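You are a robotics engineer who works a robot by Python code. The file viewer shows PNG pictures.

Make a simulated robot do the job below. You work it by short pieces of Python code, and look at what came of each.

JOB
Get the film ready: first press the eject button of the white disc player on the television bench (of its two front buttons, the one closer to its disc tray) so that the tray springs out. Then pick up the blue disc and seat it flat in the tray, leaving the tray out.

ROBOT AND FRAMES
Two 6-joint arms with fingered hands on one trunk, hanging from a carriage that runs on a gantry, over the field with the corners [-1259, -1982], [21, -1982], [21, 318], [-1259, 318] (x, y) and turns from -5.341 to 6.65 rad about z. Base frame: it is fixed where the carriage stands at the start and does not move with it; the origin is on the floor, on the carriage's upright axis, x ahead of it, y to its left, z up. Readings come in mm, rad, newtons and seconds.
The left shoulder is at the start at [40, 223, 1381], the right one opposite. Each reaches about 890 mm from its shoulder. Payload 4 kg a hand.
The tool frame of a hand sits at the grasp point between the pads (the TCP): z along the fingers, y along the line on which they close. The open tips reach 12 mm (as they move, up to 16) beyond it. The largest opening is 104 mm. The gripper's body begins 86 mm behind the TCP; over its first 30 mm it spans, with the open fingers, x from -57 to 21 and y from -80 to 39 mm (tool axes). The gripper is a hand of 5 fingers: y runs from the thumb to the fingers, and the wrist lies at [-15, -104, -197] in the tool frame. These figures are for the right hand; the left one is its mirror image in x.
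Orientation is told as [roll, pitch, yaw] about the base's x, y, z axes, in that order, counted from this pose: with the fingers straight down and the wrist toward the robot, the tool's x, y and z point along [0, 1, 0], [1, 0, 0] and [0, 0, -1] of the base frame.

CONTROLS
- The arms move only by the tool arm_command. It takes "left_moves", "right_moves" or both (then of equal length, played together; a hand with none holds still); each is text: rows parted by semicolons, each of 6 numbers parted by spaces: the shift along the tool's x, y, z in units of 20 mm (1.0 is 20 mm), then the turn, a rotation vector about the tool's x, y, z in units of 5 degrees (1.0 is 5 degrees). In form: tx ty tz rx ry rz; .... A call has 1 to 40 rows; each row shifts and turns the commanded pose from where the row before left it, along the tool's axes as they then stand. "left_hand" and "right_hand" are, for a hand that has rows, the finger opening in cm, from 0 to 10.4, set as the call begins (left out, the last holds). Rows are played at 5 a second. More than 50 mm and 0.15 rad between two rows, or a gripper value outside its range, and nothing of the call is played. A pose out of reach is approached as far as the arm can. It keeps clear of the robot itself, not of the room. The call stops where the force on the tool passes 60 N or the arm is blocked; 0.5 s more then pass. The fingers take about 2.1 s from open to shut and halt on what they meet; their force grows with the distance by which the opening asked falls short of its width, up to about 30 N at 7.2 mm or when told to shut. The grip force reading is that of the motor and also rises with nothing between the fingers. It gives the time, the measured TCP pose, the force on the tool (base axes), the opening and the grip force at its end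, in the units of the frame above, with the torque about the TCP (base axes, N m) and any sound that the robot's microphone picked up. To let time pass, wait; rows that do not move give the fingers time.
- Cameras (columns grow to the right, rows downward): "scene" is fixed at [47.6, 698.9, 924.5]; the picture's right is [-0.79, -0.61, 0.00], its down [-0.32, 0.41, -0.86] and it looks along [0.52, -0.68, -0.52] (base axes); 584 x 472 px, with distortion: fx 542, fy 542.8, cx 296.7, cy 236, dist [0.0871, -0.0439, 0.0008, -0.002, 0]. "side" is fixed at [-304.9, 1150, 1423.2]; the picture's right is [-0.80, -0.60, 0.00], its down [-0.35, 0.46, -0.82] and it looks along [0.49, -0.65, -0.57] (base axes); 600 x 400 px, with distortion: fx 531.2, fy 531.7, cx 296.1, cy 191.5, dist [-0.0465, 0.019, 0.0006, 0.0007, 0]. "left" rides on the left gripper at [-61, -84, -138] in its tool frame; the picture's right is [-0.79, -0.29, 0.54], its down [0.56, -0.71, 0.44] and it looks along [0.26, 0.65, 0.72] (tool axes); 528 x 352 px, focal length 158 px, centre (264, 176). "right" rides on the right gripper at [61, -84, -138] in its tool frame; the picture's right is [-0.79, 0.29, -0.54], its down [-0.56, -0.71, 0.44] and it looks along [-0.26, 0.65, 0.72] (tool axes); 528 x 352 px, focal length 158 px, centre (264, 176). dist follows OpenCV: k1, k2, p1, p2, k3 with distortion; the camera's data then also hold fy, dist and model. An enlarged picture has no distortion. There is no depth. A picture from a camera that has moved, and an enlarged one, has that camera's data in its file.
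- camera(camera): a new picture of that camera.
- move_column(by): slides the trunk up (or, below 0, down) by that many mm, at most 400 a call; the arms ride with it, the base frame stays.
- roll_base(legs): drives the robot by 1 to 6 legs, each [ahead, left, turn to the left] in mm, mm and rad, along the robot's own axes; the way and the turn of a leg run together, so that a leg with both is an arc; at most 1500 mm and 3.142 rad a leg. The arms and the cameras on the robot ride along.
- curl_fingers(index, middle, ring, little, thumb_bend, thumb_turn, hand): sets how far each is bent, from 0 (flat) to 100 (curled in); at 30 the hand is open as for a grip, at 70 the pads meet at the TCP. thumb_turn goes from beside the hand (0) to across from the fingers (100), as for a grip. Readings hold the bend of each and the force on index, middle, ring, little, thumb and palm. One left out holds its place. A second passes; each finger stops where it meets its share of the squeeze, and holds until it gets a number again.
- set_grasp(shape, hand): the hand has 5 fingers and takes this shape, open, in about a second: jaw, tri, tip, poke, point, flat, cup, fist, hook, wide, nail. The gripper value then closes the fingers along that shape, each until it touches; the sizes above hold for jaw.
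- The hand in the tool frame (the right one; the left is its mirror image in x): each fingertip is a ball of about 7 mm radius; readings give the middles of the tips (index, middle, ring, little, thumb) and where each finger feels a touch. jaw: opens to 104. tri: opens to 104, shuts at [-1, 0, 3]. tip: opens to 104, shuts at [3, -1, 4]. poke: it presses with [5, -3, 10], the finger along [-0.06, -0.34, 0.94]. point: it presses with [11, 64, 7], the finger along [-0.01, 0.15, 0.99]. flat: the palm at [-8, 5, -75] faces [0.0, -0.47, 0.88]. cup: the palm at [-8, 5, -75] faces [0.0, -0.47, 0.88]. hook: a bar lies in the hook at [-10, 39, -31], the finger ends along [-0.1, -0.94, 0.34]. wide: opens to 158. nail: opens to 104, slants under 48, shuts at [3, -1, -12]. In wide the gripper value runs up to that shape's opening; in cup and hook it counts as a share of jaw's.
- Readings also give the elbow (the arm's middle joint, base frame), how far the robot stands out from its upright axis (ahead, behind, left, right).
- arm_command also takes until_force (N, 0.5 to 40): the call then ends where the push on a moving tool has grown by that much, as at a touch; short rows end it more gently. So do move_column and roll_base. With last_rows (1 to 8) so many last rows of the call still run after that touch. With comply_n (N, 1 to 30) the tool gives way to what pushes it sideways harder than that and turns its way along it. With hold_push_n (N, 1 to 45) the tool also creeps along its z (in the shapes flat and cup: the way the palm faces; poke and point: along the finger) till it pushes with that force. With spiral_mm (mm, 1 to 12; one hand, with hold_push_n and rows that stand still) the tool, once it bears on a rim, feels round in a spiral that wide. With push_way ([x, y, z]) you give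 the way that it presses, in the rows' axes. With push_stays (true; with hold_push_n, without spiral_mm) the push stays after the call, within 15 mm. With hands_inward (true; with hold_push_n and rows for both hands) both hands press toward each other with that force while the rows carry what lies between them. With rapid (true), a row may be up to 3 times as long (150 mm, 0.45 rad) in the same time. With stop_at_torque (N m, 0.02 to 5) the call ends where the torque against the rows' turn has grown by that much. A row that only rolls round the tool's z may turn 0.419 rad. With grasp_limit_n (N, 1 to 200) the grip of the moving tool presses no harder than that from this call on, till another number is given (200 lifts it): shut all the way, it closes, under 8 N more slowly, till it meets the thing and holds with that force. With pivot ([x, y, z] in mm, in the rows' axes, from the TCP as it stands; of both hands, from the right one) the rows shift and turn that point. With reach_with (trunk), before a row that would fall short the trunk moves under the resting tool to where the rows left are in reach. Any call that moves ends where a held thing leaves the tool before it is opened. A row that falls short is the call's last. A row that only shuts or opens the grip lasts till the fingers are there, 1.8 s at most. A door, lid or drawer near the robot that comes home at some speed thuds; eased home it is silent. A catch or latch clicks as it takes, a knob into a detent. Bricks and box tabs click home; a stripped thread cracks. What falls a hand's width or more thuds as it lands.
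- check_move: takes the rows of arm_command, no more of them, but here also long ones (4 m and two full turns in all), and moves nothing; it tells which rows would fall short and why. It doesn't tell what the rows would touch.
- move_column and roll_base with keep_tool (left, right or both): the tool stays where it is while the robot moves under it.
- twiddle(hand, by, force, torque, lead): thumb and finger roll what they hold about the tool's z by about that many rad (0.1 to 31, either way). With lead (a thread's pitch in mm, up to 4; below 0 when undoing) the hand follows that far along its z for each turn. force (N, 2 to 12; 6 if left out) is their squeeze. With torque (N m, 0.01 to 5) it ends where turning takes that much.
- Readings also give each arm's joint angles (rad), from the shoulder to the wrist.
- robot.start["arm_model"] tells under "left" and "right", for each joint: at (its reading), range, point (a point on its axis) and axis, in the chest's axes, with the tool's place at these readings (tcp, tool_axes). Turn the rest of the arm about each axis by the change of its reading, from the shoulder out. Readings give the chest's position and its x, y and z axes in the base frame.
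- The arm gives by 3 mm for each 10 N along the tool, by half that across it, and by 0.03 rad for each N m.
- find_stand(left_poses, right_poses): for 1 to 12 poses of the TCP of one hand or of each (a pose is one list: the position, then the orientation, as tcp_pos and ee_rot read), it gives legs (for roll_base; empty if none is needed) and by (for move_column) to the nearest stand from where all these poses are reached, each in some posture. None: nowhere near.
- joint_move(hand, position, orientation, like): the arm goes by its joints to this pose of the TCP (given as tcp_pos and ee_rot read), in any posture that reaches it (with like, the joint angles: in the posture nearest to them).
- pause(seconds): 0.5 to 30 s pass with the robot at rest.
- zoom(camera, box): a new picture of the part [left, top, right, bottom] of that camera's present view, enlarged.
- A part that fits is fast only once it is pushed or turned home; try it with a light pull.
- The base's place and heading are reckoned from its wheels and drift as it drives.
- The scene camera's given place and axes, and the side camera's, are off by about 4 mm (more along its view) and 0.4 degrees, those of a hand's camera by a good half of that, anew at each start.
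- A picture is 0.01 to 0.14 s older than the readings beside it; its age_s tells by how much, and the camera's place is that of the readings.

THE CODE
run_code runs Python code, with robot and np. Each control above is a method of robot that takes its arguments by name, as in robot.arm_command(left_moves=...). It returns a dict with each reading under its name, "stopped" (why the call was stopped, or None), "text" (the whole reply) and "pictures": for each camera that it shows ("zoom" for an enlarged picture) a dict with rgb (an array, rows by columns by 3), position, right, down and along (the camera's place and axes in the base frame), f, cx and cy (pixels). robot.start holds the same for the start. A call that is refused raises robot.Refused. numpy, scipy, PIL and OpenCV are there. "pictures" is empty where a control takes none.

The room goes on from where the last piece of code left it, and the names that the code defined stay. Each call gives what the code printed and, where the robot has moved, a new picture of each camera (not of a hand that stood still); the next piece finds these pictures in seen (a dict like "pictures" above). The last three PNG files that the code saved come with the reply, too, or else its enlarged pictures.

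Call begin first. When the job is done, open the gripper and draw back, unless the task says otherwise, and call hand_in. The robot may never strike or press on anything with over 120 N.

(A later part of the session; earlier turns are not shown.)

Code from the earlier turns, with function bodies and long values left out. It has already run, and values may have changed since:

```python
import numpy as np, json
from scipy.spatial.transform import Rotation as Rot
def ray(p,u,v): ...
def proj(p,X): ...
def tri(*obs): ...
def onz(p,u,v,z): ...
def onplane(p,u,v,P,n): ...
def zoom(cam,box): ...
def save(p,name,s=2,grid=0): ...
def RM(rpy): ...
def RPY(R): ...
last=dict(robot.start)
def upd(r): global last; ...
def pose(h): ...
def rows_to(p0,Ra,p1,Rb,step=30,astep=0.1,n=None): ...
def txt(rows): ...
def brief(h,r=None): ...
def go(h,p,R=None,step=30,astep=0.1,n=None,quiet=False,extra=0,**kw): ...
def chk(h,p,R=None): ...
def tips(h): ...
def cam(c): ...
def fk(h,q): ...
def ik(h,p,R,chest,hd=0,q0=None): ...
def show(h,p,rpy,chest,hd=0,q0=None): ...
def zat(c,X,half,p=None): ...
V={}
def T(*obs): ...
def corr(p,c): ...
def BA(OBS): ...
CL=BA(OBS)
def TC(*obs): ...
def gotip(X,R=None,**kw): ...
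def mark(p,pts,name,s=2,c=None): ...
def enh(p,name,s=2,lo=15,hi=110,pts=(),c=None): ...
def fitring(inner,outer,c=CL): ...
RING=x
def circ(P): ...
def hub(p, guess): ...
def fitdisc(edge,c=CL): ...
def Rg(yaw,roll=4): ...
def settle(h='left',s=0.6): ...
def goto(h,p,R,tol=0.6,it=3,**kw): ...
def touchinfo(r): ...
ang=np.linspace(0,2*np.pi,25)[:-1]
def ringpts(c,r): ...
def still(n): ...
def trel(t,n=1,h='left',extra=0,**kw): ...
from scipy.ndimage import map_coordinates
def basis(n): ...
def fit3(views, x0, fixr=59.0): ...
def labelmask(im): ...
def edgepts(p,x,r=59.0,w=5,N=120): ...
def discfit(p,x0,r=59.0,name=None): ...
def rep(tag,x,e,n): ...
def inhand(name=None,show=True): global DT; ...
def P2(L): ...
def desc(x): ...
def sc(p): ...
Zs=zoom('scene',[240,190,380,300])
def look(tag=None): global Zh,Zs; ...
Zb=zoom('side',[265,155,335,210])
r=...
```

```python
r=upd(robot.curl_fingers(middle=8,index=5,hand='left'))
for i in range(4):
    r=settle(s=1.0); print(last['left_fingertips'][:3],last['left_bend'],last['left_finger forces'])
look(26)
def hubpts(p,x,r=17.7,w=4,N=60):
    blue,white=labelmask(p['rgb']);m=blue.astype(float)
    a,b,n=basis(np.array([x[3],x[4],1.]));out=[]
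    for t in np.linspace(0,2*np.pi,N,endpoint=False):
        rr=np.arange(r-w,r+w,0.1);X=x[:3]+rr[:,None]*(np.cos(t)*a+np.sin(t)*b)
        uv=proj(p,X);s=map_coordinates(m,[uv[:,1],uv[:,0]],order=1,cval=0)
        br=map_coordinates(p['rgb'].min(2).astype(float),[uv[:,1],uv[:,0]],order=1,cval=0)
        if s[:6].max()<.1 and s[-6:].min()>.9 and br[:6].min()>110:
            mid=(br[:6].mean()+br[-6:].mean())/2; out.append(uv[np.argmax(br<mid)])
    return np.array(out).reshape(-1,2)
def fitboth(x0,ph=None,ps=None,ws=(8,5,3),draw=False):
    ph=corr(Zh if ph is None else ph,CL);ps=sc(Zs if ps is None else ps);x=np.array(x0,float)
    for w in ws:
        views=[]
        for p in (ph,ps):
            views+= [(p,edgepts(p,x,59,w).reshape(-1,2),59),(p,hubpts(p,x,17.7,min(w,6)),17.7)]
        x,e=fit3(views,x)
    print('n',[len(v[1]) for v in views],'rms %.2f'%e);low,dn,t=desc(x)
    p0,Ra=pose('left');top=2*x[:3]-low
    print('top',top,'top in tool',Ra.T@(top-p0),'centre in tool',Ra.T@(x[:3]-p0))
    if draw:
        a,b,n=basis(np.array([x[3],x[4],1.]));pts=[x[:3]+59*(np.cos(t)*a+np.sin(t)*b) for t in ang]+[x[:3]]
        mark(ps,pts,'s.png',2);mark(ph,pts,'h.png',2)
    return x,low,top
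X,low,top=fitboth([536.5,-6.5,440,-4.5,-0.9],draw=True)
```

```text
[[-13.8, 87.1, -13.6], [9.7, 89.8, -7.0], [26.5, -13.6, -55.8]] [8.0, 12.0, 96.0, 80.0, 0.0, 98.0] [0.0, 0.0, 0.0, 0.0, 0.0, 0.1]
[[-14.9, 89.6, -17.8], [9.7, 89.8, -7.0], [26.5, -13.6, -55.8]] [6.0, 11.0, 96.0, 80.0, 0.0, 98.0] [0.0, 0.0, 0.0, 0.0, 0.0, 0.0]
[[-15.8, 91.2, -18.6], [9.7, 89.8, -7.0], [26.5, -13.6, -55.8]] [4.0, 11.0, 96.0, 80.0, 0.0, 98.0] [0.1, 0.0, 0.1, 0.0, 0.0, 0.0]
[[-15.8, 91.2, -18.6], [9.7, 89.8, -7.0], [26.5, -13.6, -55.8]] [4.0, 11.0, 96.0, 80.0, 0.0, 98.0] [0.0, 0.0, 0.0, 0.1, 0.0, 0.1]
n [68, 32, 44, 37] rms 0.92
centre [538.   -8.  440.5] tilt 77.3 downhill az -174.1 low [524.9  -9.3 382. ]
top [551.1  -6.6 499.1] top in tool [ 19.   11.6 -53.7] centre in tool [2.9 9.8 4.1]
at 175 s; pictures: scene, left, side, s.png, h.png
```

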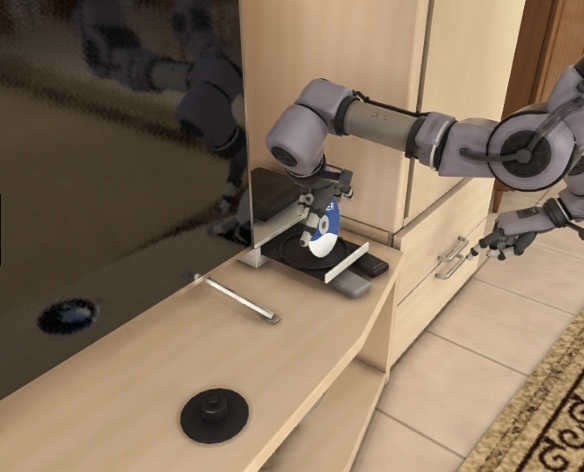

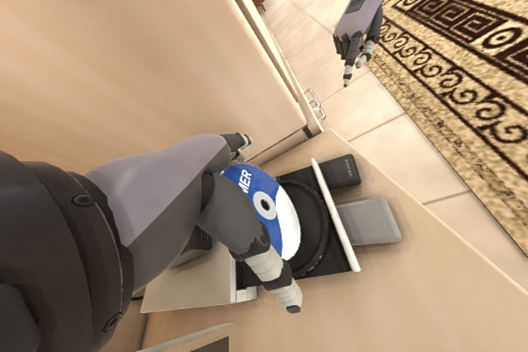

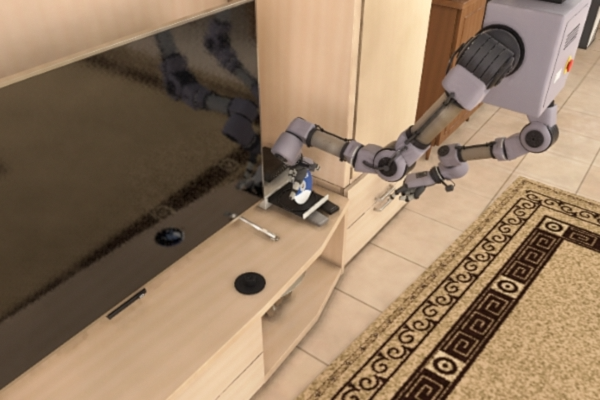

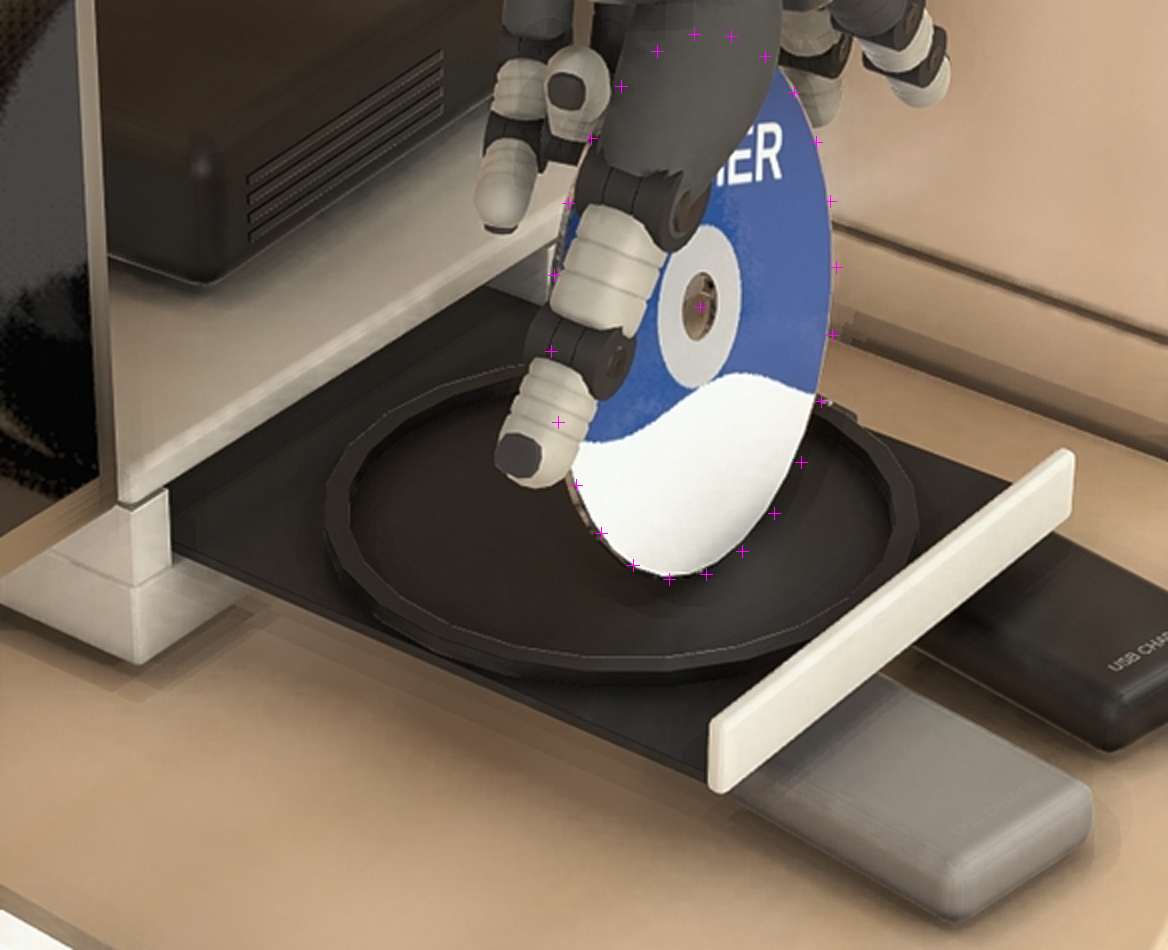

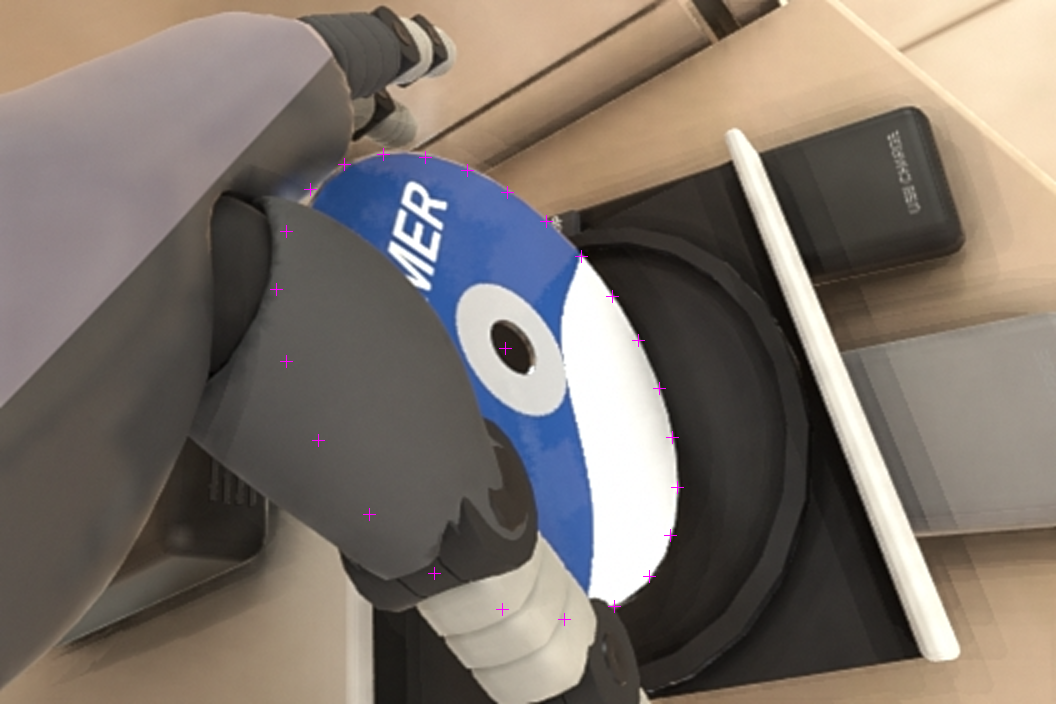

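```python
def path(poses,h='left',**kw):
    p0,Ra=pose(h);rows=[]
    for p,R in poses:
        rows+=rows_to(p0,Ra,p,R,n=1);p0,Ra=p,R
    r=upd(robot.arm_command(**{h+'_moves':txt(rows)},**kw));return r
def arc(low,top,t1,az1,roll1,cz1,N,yaw1=None):
    p0,Ra=pose('left');C0=Ra.T@(top-p0)
    v=top-low;L=np.linalg.norm(v);t0=np.arcsin(v[2]/L);a0=np.arctan2(v[1],v[0])
    yaw1=np.degrees(last['left_ee_rot'][2]) if yaw1 is None else yaw1
    rv=Rot.from_matrix(Ra.T@Rg(yaw1,roll1)).as_rotvec();P=[]
    for s in np.arange(1,N+1)/N:
        t=t0+(np.radians(t1)-t0)*s;a=a0+(np.radians(az1)-a0)*s
        T_=low+L*np.array([np.cos(t)*np.cos(a),np.cos(t)*np.sin(a),np.sin(t)])
        R=Ra@Rot.from_rotvec(rv*s).as_matrix();C=C0.copy();C[2]=C0[2]+(cz1-C0[2])*s
        P.append((T_-R@C,R))
    print('end TCP',P[-1][0],'top',T_,'wrist',P[-1][0]+P[-1][1]@np.array([15,-104,-197.]))
    return P
def guess(low,t,az):
    t=np.radians(t);a=np.radians(az);u=np.array([np.cos(a),np.sin(a)])
    return np.r_[low+60*np.r_[u*np.cos(t),np.sin(t)],-np.tan(t)*u]
P=arc(low,top,58,10,10,-49,22,-78)
r=path(P,until_force=5); brief('left'); settle()
look(27)
X,low,top=fitboth(guess(low,58,9),draw=True)
```

```text
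end TCP [575.1  10.9 432.2] top [587.5   1.7 483.8] wrist [534.5 108.6 628.8]
left pos [575.6   7.  433.6] rot [  9.9   0.1 -77.9] F [0.4, -0.1, 0.7] gap 155.6 ff [0.0, 0.0, 0.0, 0.0, 0.0, 0.0] stop None t 179.5
n [88, 54, 81, 51] rms 0.52
centre [556.6  -2.1 432.8] tilt 57.2 downhill az -163.0 low [525.5 -11.6 382.4]
top [587.7   7.4 483.3] top in tool [ 20.4   2.3 -46.8] centre in tool [-20.2   5.1  -2.8]
at 180 s; pictures: scene, left, side, s.png, h.png
```

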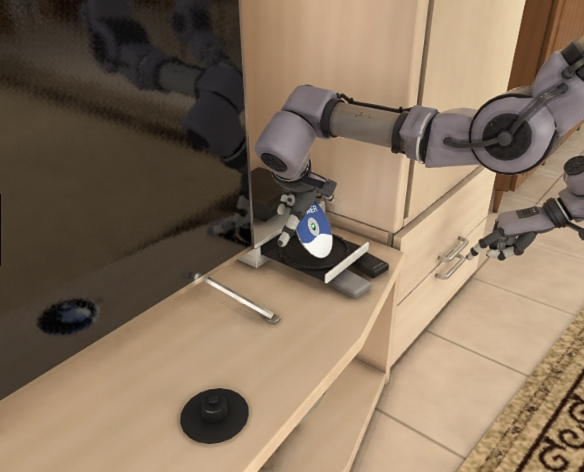

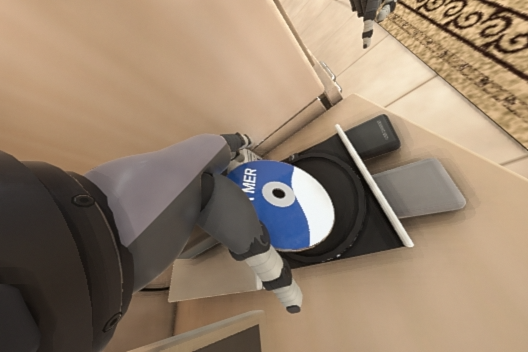

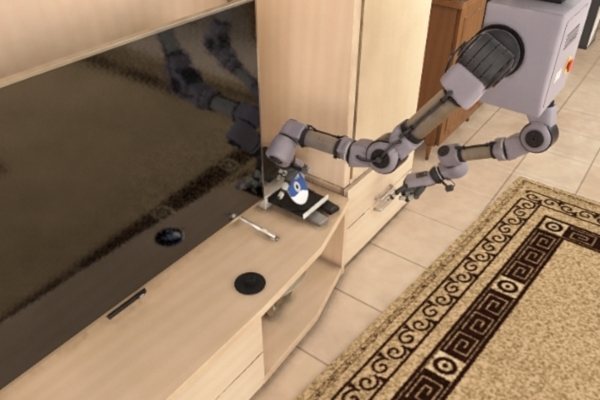

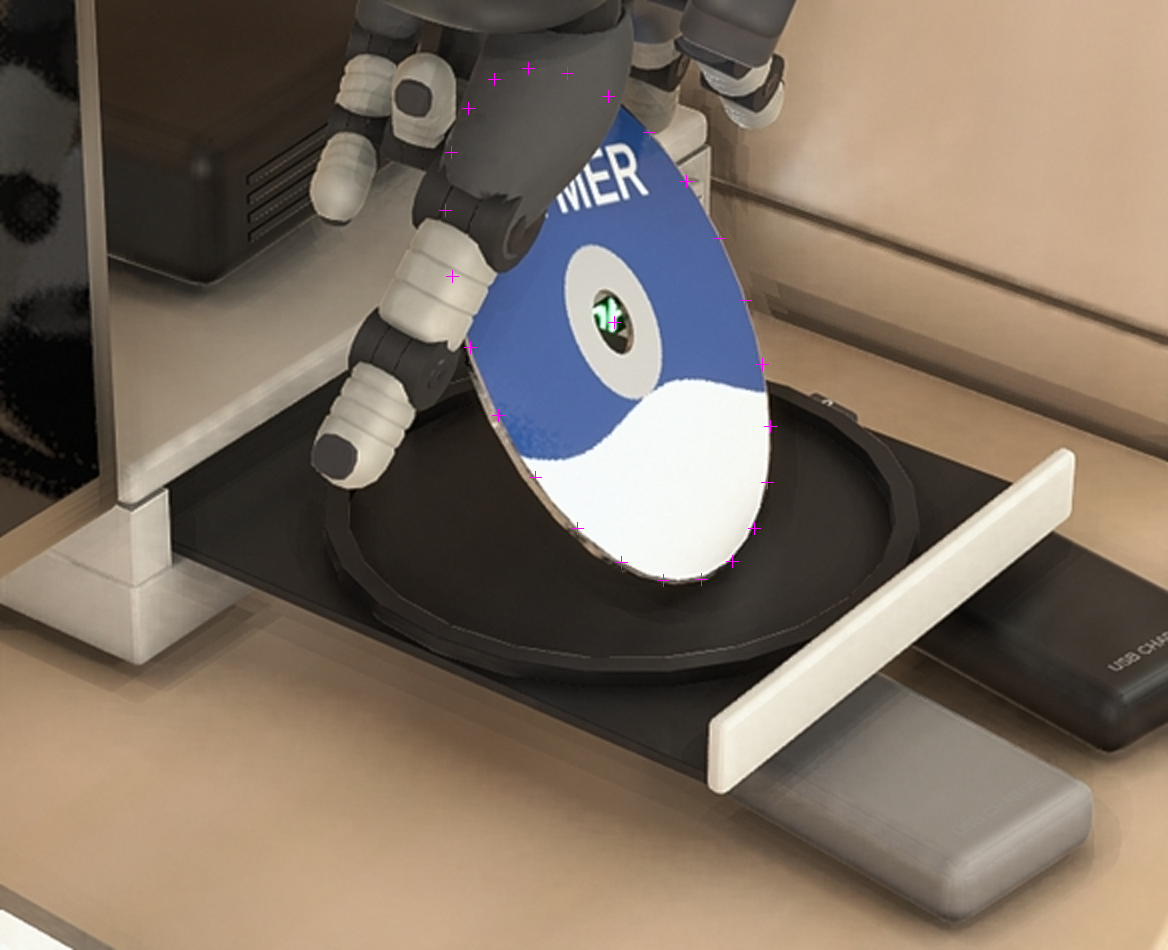

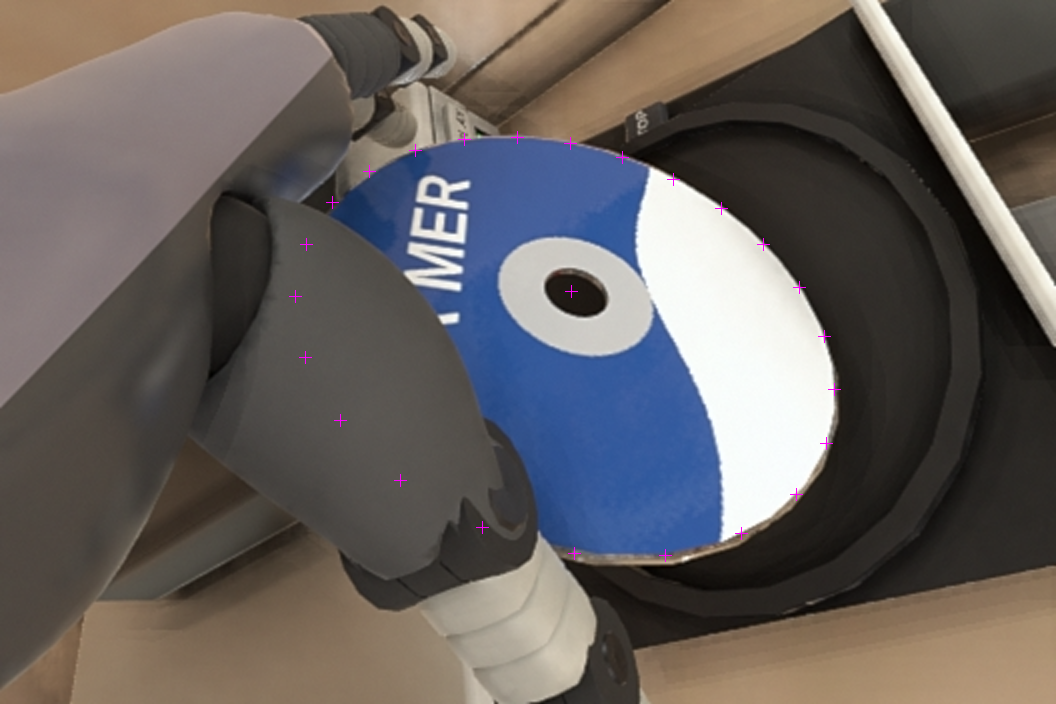

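```python
r=upd(robot.curl_fingers(middle=0,hand='left'))
P=arc(low,top,44,17,16,-42,18,-78)
r=path(P,until_force=5); brief('left'); settle()
look(28)
X,low,top=fitboth(guess(low,44,17),draw=True); print(tips('left'))
```

```text
end TCP [599.6  14.3 419.8] top [608.   13.6 465.8] wrist [538.9 107.7 613.3]
left pos [600.4  17.6 418.8] rot [ 16.2   0.2 -77.9] F [-0.4, -0.2, 0.3] gap 155.6 ff [0.1, 0.0, 0.0, 0.1, 0.1, 0.0] stop None t 185.3
n [35, 7, 13, 2] rms 1.09
centre [556.7   3.3 417.6] tilt 42.9 downhill az -161.5 low [515.  -10.6 376.8]
top [598.4  17.3 458.5] top in tool [  9.4  -0.4 -38.6] centre in tool [-44.    4.6 -11.6]
[[599.5 -76.1 432. ]
 [626.3 -80.6 436. ]
 [607.   32.6 479.8]
 [627.7  39.8 454.3]
 [583.6  93.6 427.4]]
at 186 s; pictures: scene, left, side, s.png, h.png
```

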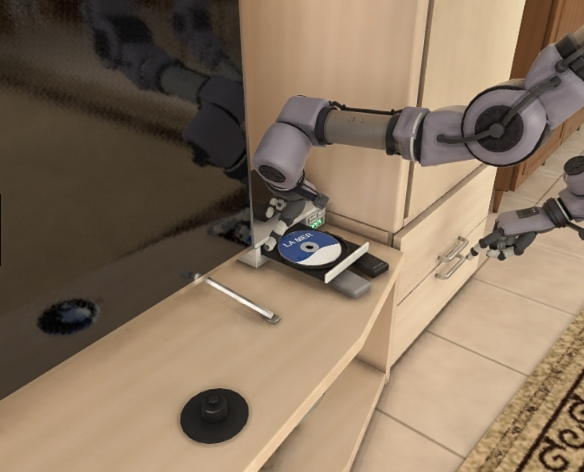

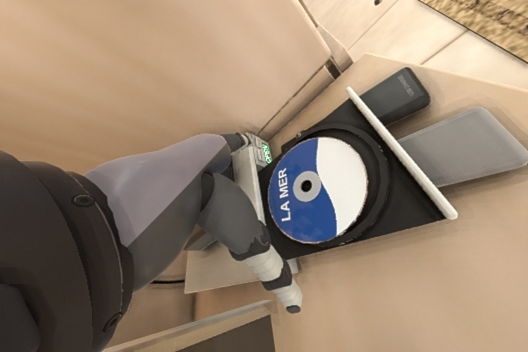

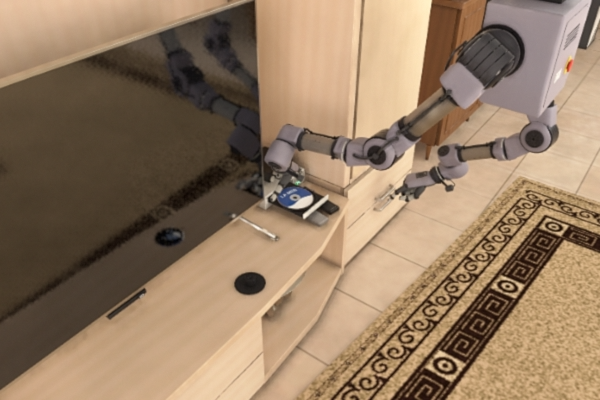

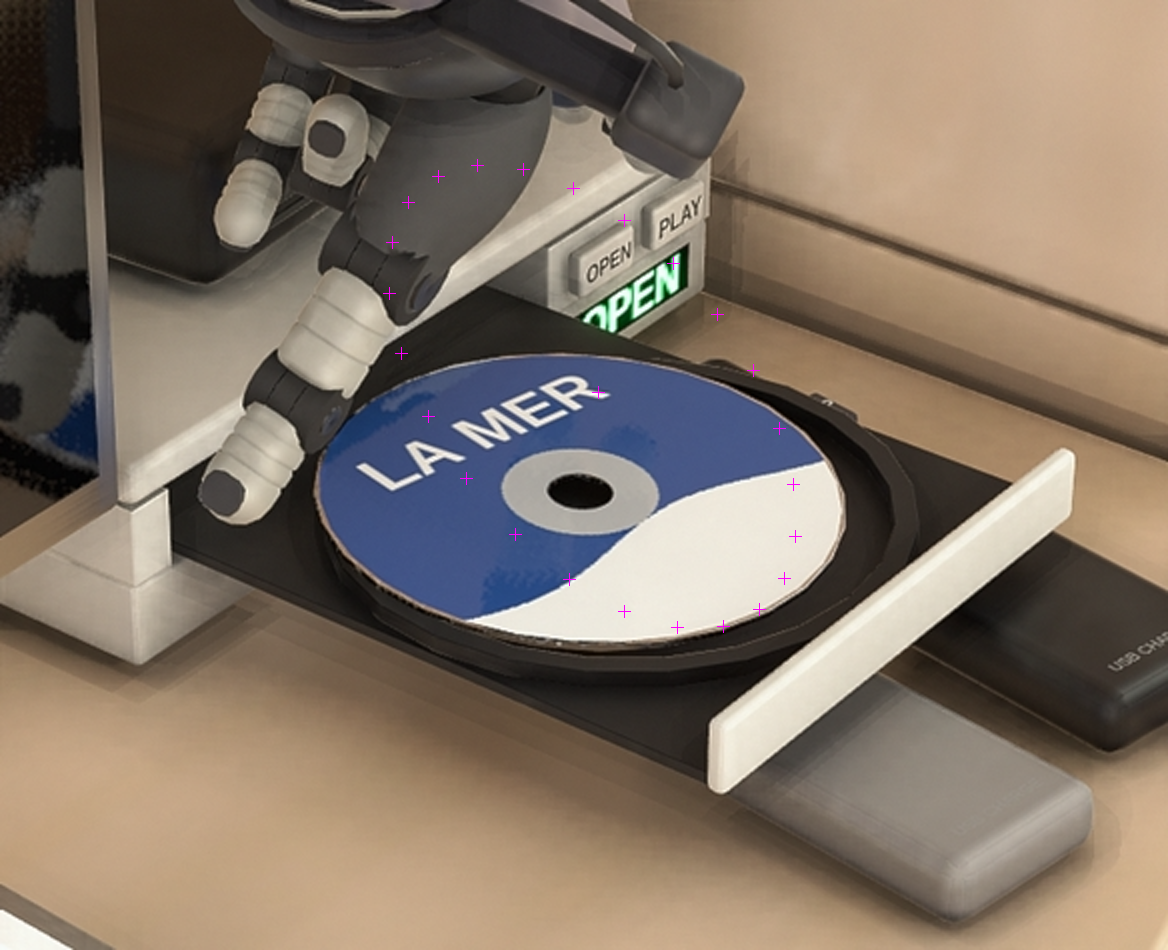

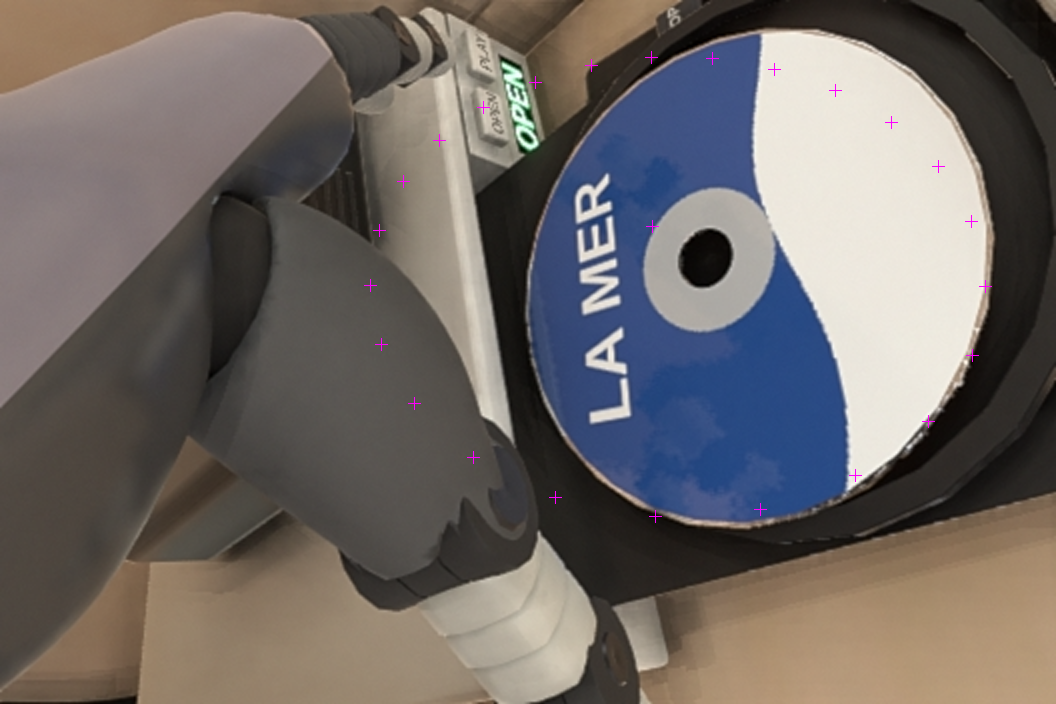

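```python
print([l for l in r['text'].split('\n') if 'heard' in l])
X,low,top=fitboth([562,1,387,-0.04,0],ws=(10,6,3),draw=False)
rep('hand only',*discfit(corr(Zh,CL),X)); rep('scene only',*discfit(sc(Zs),X))
p0,Ra=pose('left')
r=go('left',p0+np.array([-30,0,30]),Ra,step=10)
r=go('left',[500,70,470],[0,10,-20],step=15,astep=0.07); settle()
V[29]=zat('left',[556,0,388],62); enh(V[29],'h.png',2,5,200,ringpts(RING,60.8),CL)
rep('hand view 2',*discfit(corr(V[29],CL),X))
Zs=zoom('scene',[255,205,375,290]); enh(Zs,'s.png',2,5,200)
```

```text
[]
n [120, 51, 120, 51] rms 0.49
centre [564.4  -1.1 386.9] tilt 2.8 downhill az -145.3 low [515.1 -35.2 384. ]
top [613.7  33.  389.8] top in tool [  7.7 -12.3  32.4] centre in tool [-46.3  10.7  19.7]
hand only [564.9  -1.9 384.7] tilt deg [-3.1 -1. ] rms 0.24 120
scene only [570.2  -8.8 381. ] tilt deg [-2.7 -1. ] rms 0.25 120
left pos [568.4  17.7 448.9] rot [ 16.3   0.2 -77.9] F [-0.7, 1.0, 0.3] gap 155.6 ff [0.1, 0.0, 0.0, 0.1, 0.0, 0.0] stop None t 187.4
left pos [502.   68.5 469.9] rot [ -0.1  10.  -19.9] F [-1.1, -0.2, 0.2] gap 155.6 ff [0.1, 0.1, 0.1, 0.0, 0.0, 0.0] stop None t 191.0
hand view 2 [566.    1.4 382.9] tilt deg [-3.3 -0.4] rms 0.34 120
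at 192 s; pictures: scene, left, side, h.png, s.png
```

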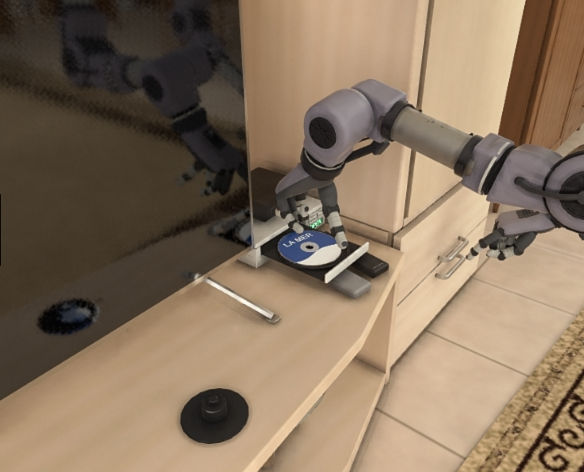

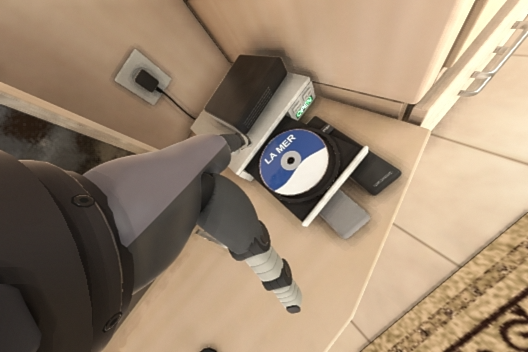

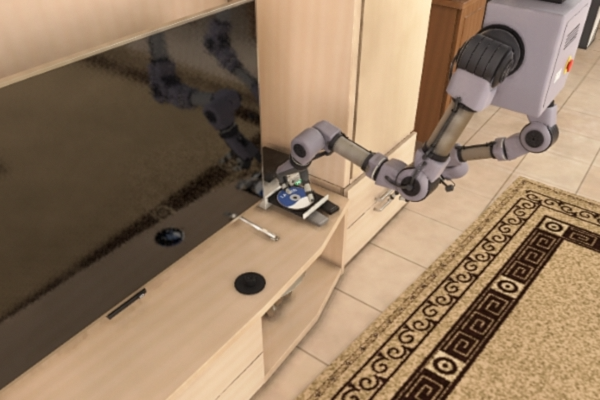

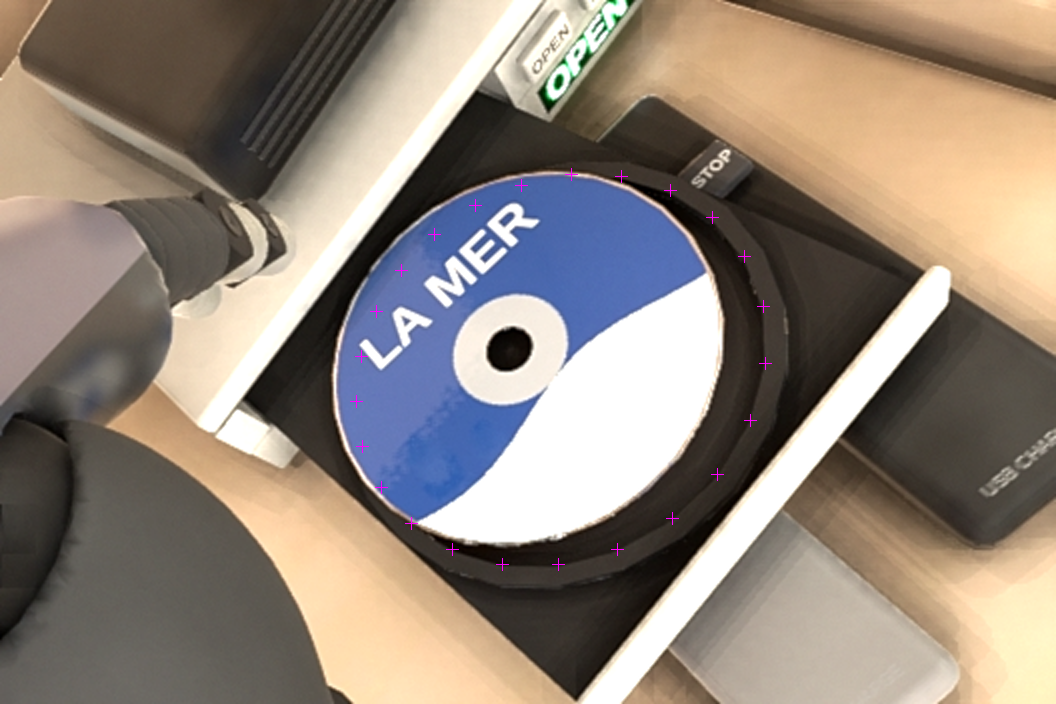

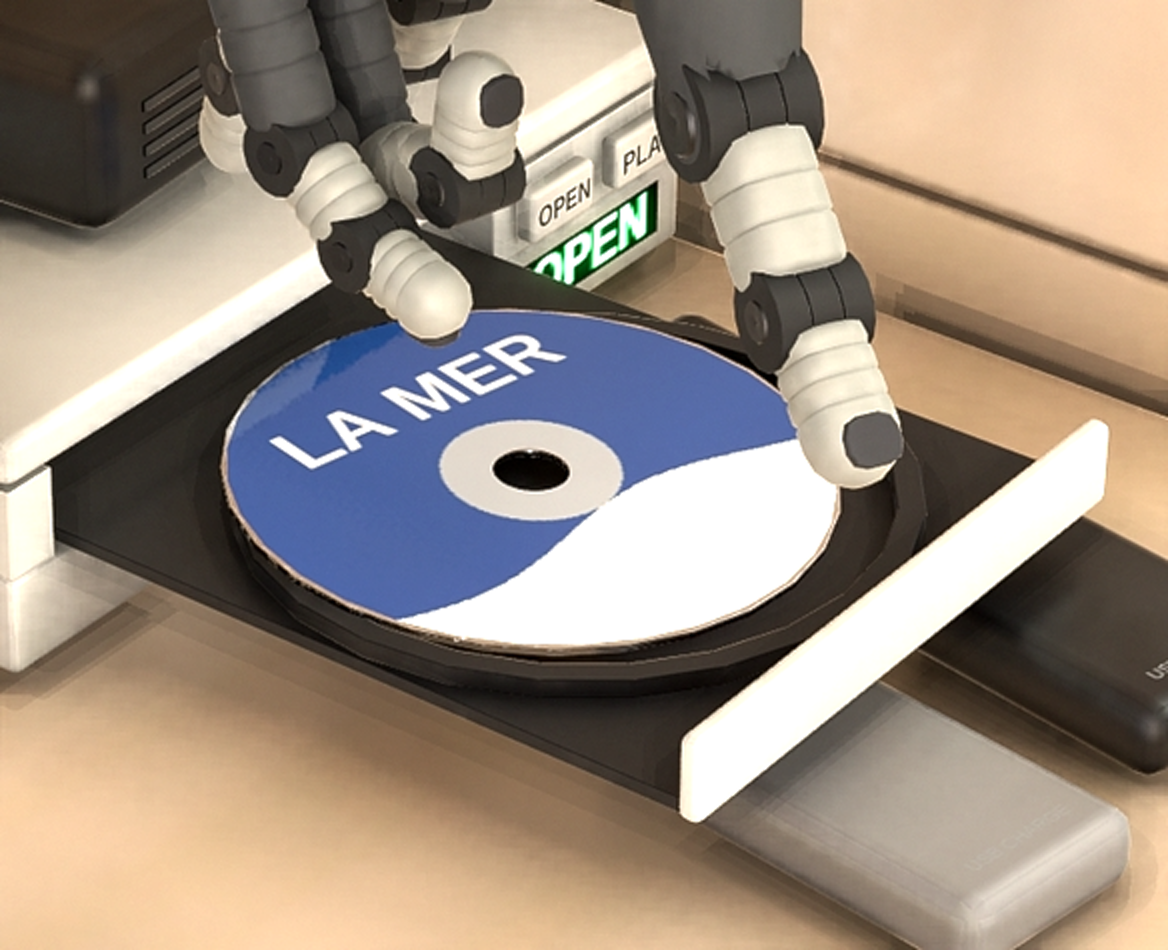

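```python
r=upd(robot.arm_command(left_moves=still(1),grasp_limit_n=200))
r=upd(robot.set_grasp(shape='point',hand='left')); settle(s=1.0)
r=upd(robot.curl_fingers(index=5,hand='left')); settle(s=1.5)
print(last['left_fingertips'],last['left_bend'])
tipT=np.array(last['left_fingertips'][0])
Rp=RM(np.radians([0,18,-20]))
for X_ in ([541,0,420],[541,0,392],[526,-1,390]):
    r=chk('left',np.array(X_)-Rp@tipT,Rp)
```

```text
[[-14.8, 89.9, -18.3], [9.7, -7.4, -57.5], [26.2, -9.3, -63.2], [43.0, -11.3, -67.4], [-17.8, 31.4, -27.7]] [6.0, 100.0, 100.0, 100.0, 99.0, 88.0]
every row is in reach
left fingertips at the last pose, as now bent (base frame): [[541.0, 1.0, 420.0], [474.0, 52.0, 488.0], [479.0, 67.0, 494.0], [484.0, 82.0, 498.0], [490.0, 16.0, 447.0]]
every row is in reach
left fingertips at the last pose, as now bent (base frame): [[541.0, 1.0, 392.0], [474.0, 52.0, 460.0], [479.0, 67.0, 466.0], [485.0, 82.0, 470.0], [490.0, 16.0, 419.0]]
every row is in reach
left fingertips at the last pose, as now bent (base frame): [[526.0, 0.0, 390.0], [460.0, 51.0, 458.0], [464.0, 66.0, 464.0], [470.0, 81.0, 468.0], [475.0, 15.0, 417.0]]
at 197 s; pictures: scene, left, side
```

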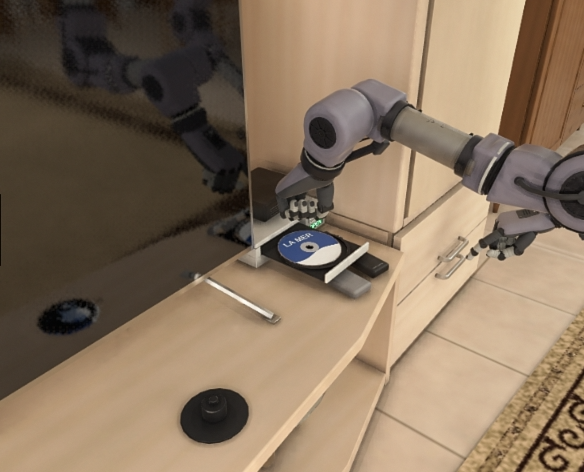

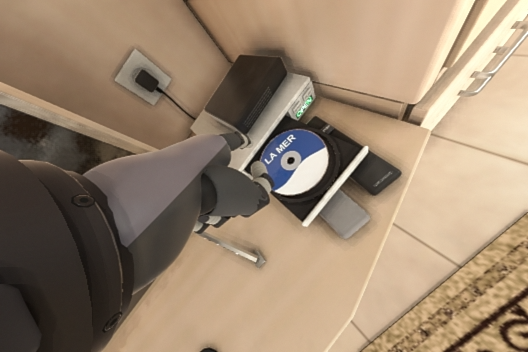

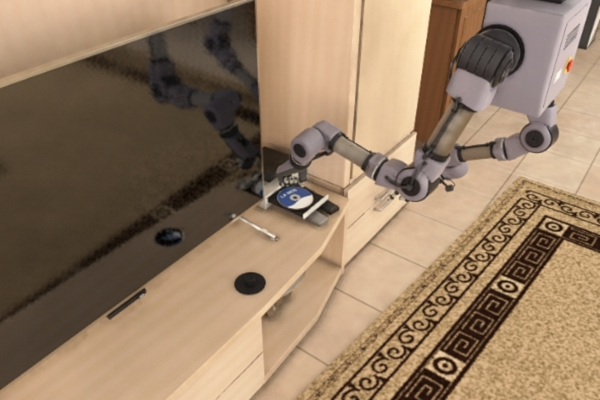

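```python
r=gotip([542,0,425],step=15); settle()
r=gotip([542,0,400],step=6); settle(); print(tips('left')[0])
p0,Ra=pose('left')
r=go('left',p0+np.array([0,0,-11]),Ra,n=14,until_force=1.5); r=settle(); touchinfo(r); print(tips('left')[0])
Zs=zoom('scene',[255,205,375,290]); enh(Zs,'s.png',2,5,200)
```

```text
left pos [460.8  48.2 436.4] rot [ -0.3  18.2 -20.1] F [-0.2, 0.3, -0.5] gap 45.3 ff [0.1, 0.1, 0.0, 0.0, 0.1, 0.0] stop None t 198.6
left pos [462.1  44.9 410.1] rot [  0.1  18.  -20. ] F [0.1, 0.4, -0.8] gap 45.3 ff [0.1, 0.1, 0.0, 0.1, 0.0, 0.0] stop None t 200.5
[542.6  -0.  399.7]
left pos [463.   43.7 402.7] rot [  0.1  17.9 -20. ] F [0.6, -0.3, 1.1] gap 45.5 ff [0.9, 0.1, 0.1, 0.0, 0.0, 0.1] stop stopped in row 14 (left hand): the force on the tool changed by as much as was asked; the commanded pose now lies on the row's line, as far along as the tool got t 204.4
['left_force: [-0.2, 0.3, 2.6]', 'left_finger_gap: 44.4', 'left_grasp_force: 1.1', 'left_finger forces: [2.5, 0.0, 0.0, 0.0, 0.0, 0.1]', 'left_fingertips: [[-14.4, 88.1, -15.9], [9.7, -7.4, -57.5], [26.2, -9.3, -63.2], [43.0, -11.3, -67.4], [-17.8, 31.4, -27.7]]', 'left_touch: [[-13.2, 90.9, -10.7], -, -, -, -]']
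[541.1  -0.5 391.2]
at 205 s; pictures: scene, left, side, s.png
```

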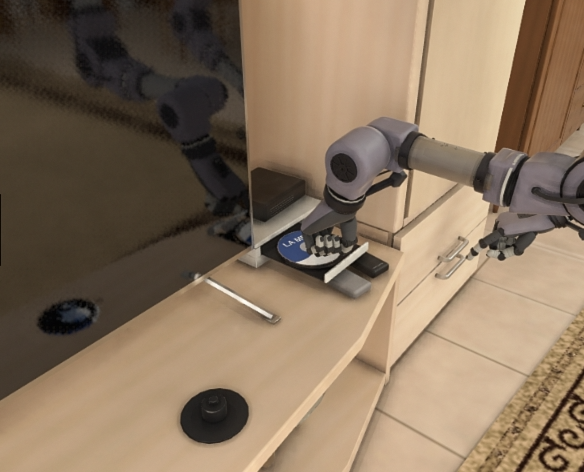

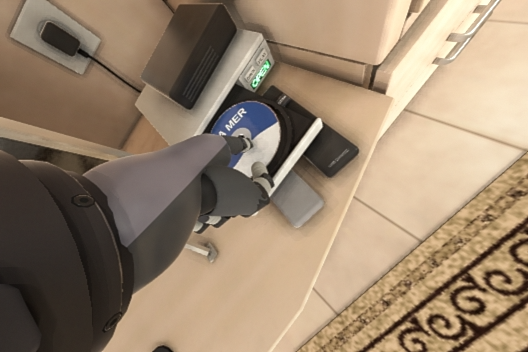

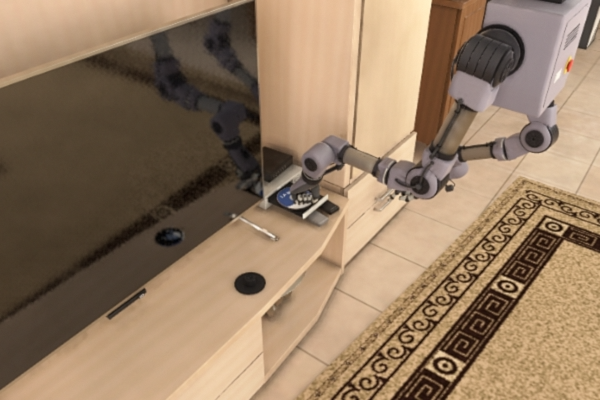

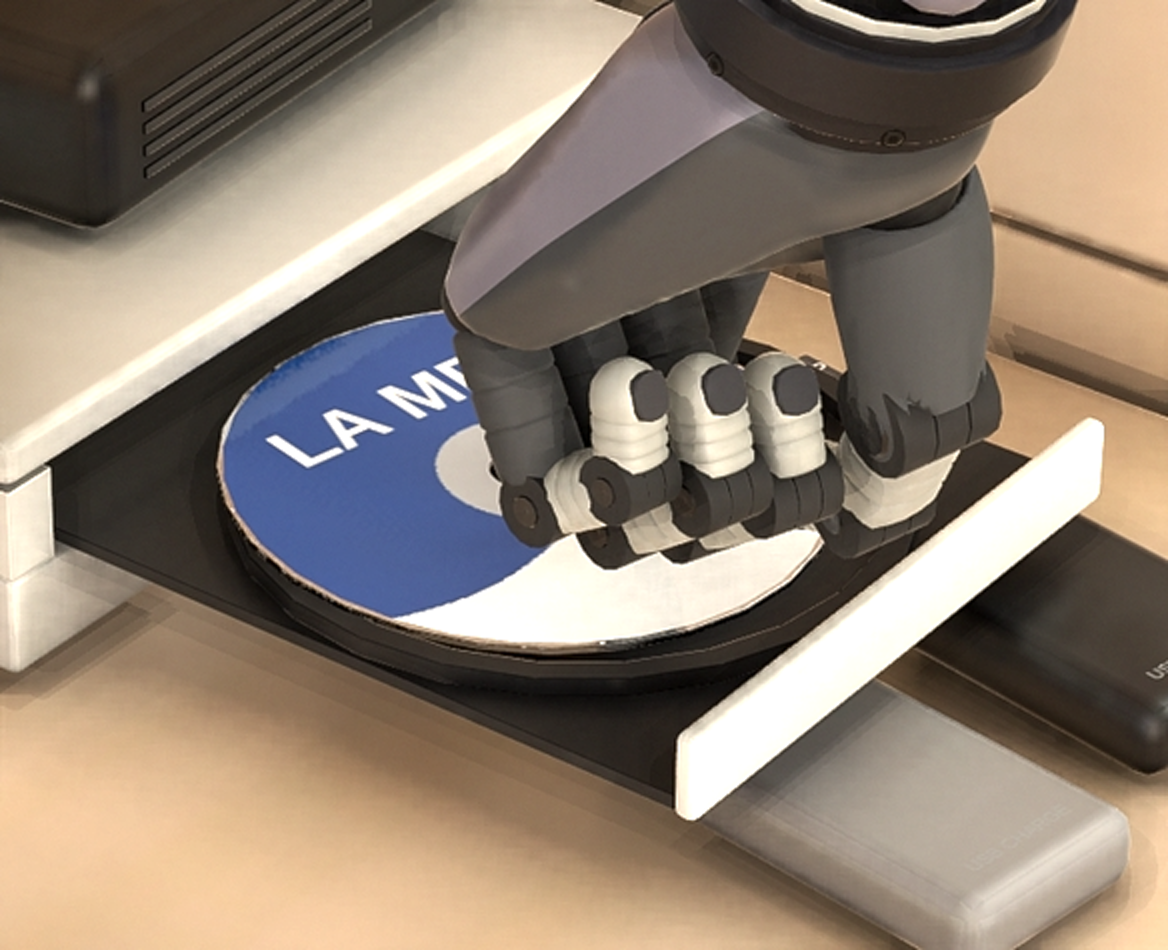

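```python
p0,Ra=pose('left')
r=go('left',p0+np.array([-13.5,-0.7,0]),Ra,n=14,hold_push_n=2.0,push_way=(Ra.T@np.array([0,0,-1.])).round(4).tolist())
touchinfo(r); print(tips('left')[0]); print(r['text'].split('\n')[-2:])
Zs=zoom('scene',[255,205,375,290]); enh(Zs,'s.png',2,5,200)
Zh=zat('left',[556,0,388],62); enh(Zh,'h.png',2,5,200)
```

```text
left pos [448.5  42.3 401.1] rot [  0.2  17.8 -20. ] F [0.4, -0.5, -0.1] gap 50.5 ff [0.0, 0.0, 0.0, 0.0, 0.0, 0.0] stop None t 208.3
['left_force: [0.4, -0.5, -0.1]', 'left_finger_gap: 50.5', 'left_grasp_force: 0.0', 'left_finger forces: [0.0, 0.0, 0.0, 0.0, 0.0, 0.0]', 'left_fingertips: [[-15.2, 95.9, -24.2], [9.7, -7.4, -57.5], [26.2, -9.3, -63.2], [43.0, -11.3, -67.4], [-17.8, 31.4, -27.7]]']
[536.   -5.8 394.7]
['chest position: [-0.9, -231.6, 982.4]', 'chest axes: [[1.0, -0.0047, -0.0001], [0.0047, 1.0, 0.0001], [0.0001, -0.0001, 1.0]]']
at 208 s; pictures: scene, left, side, s.png, h.png
```

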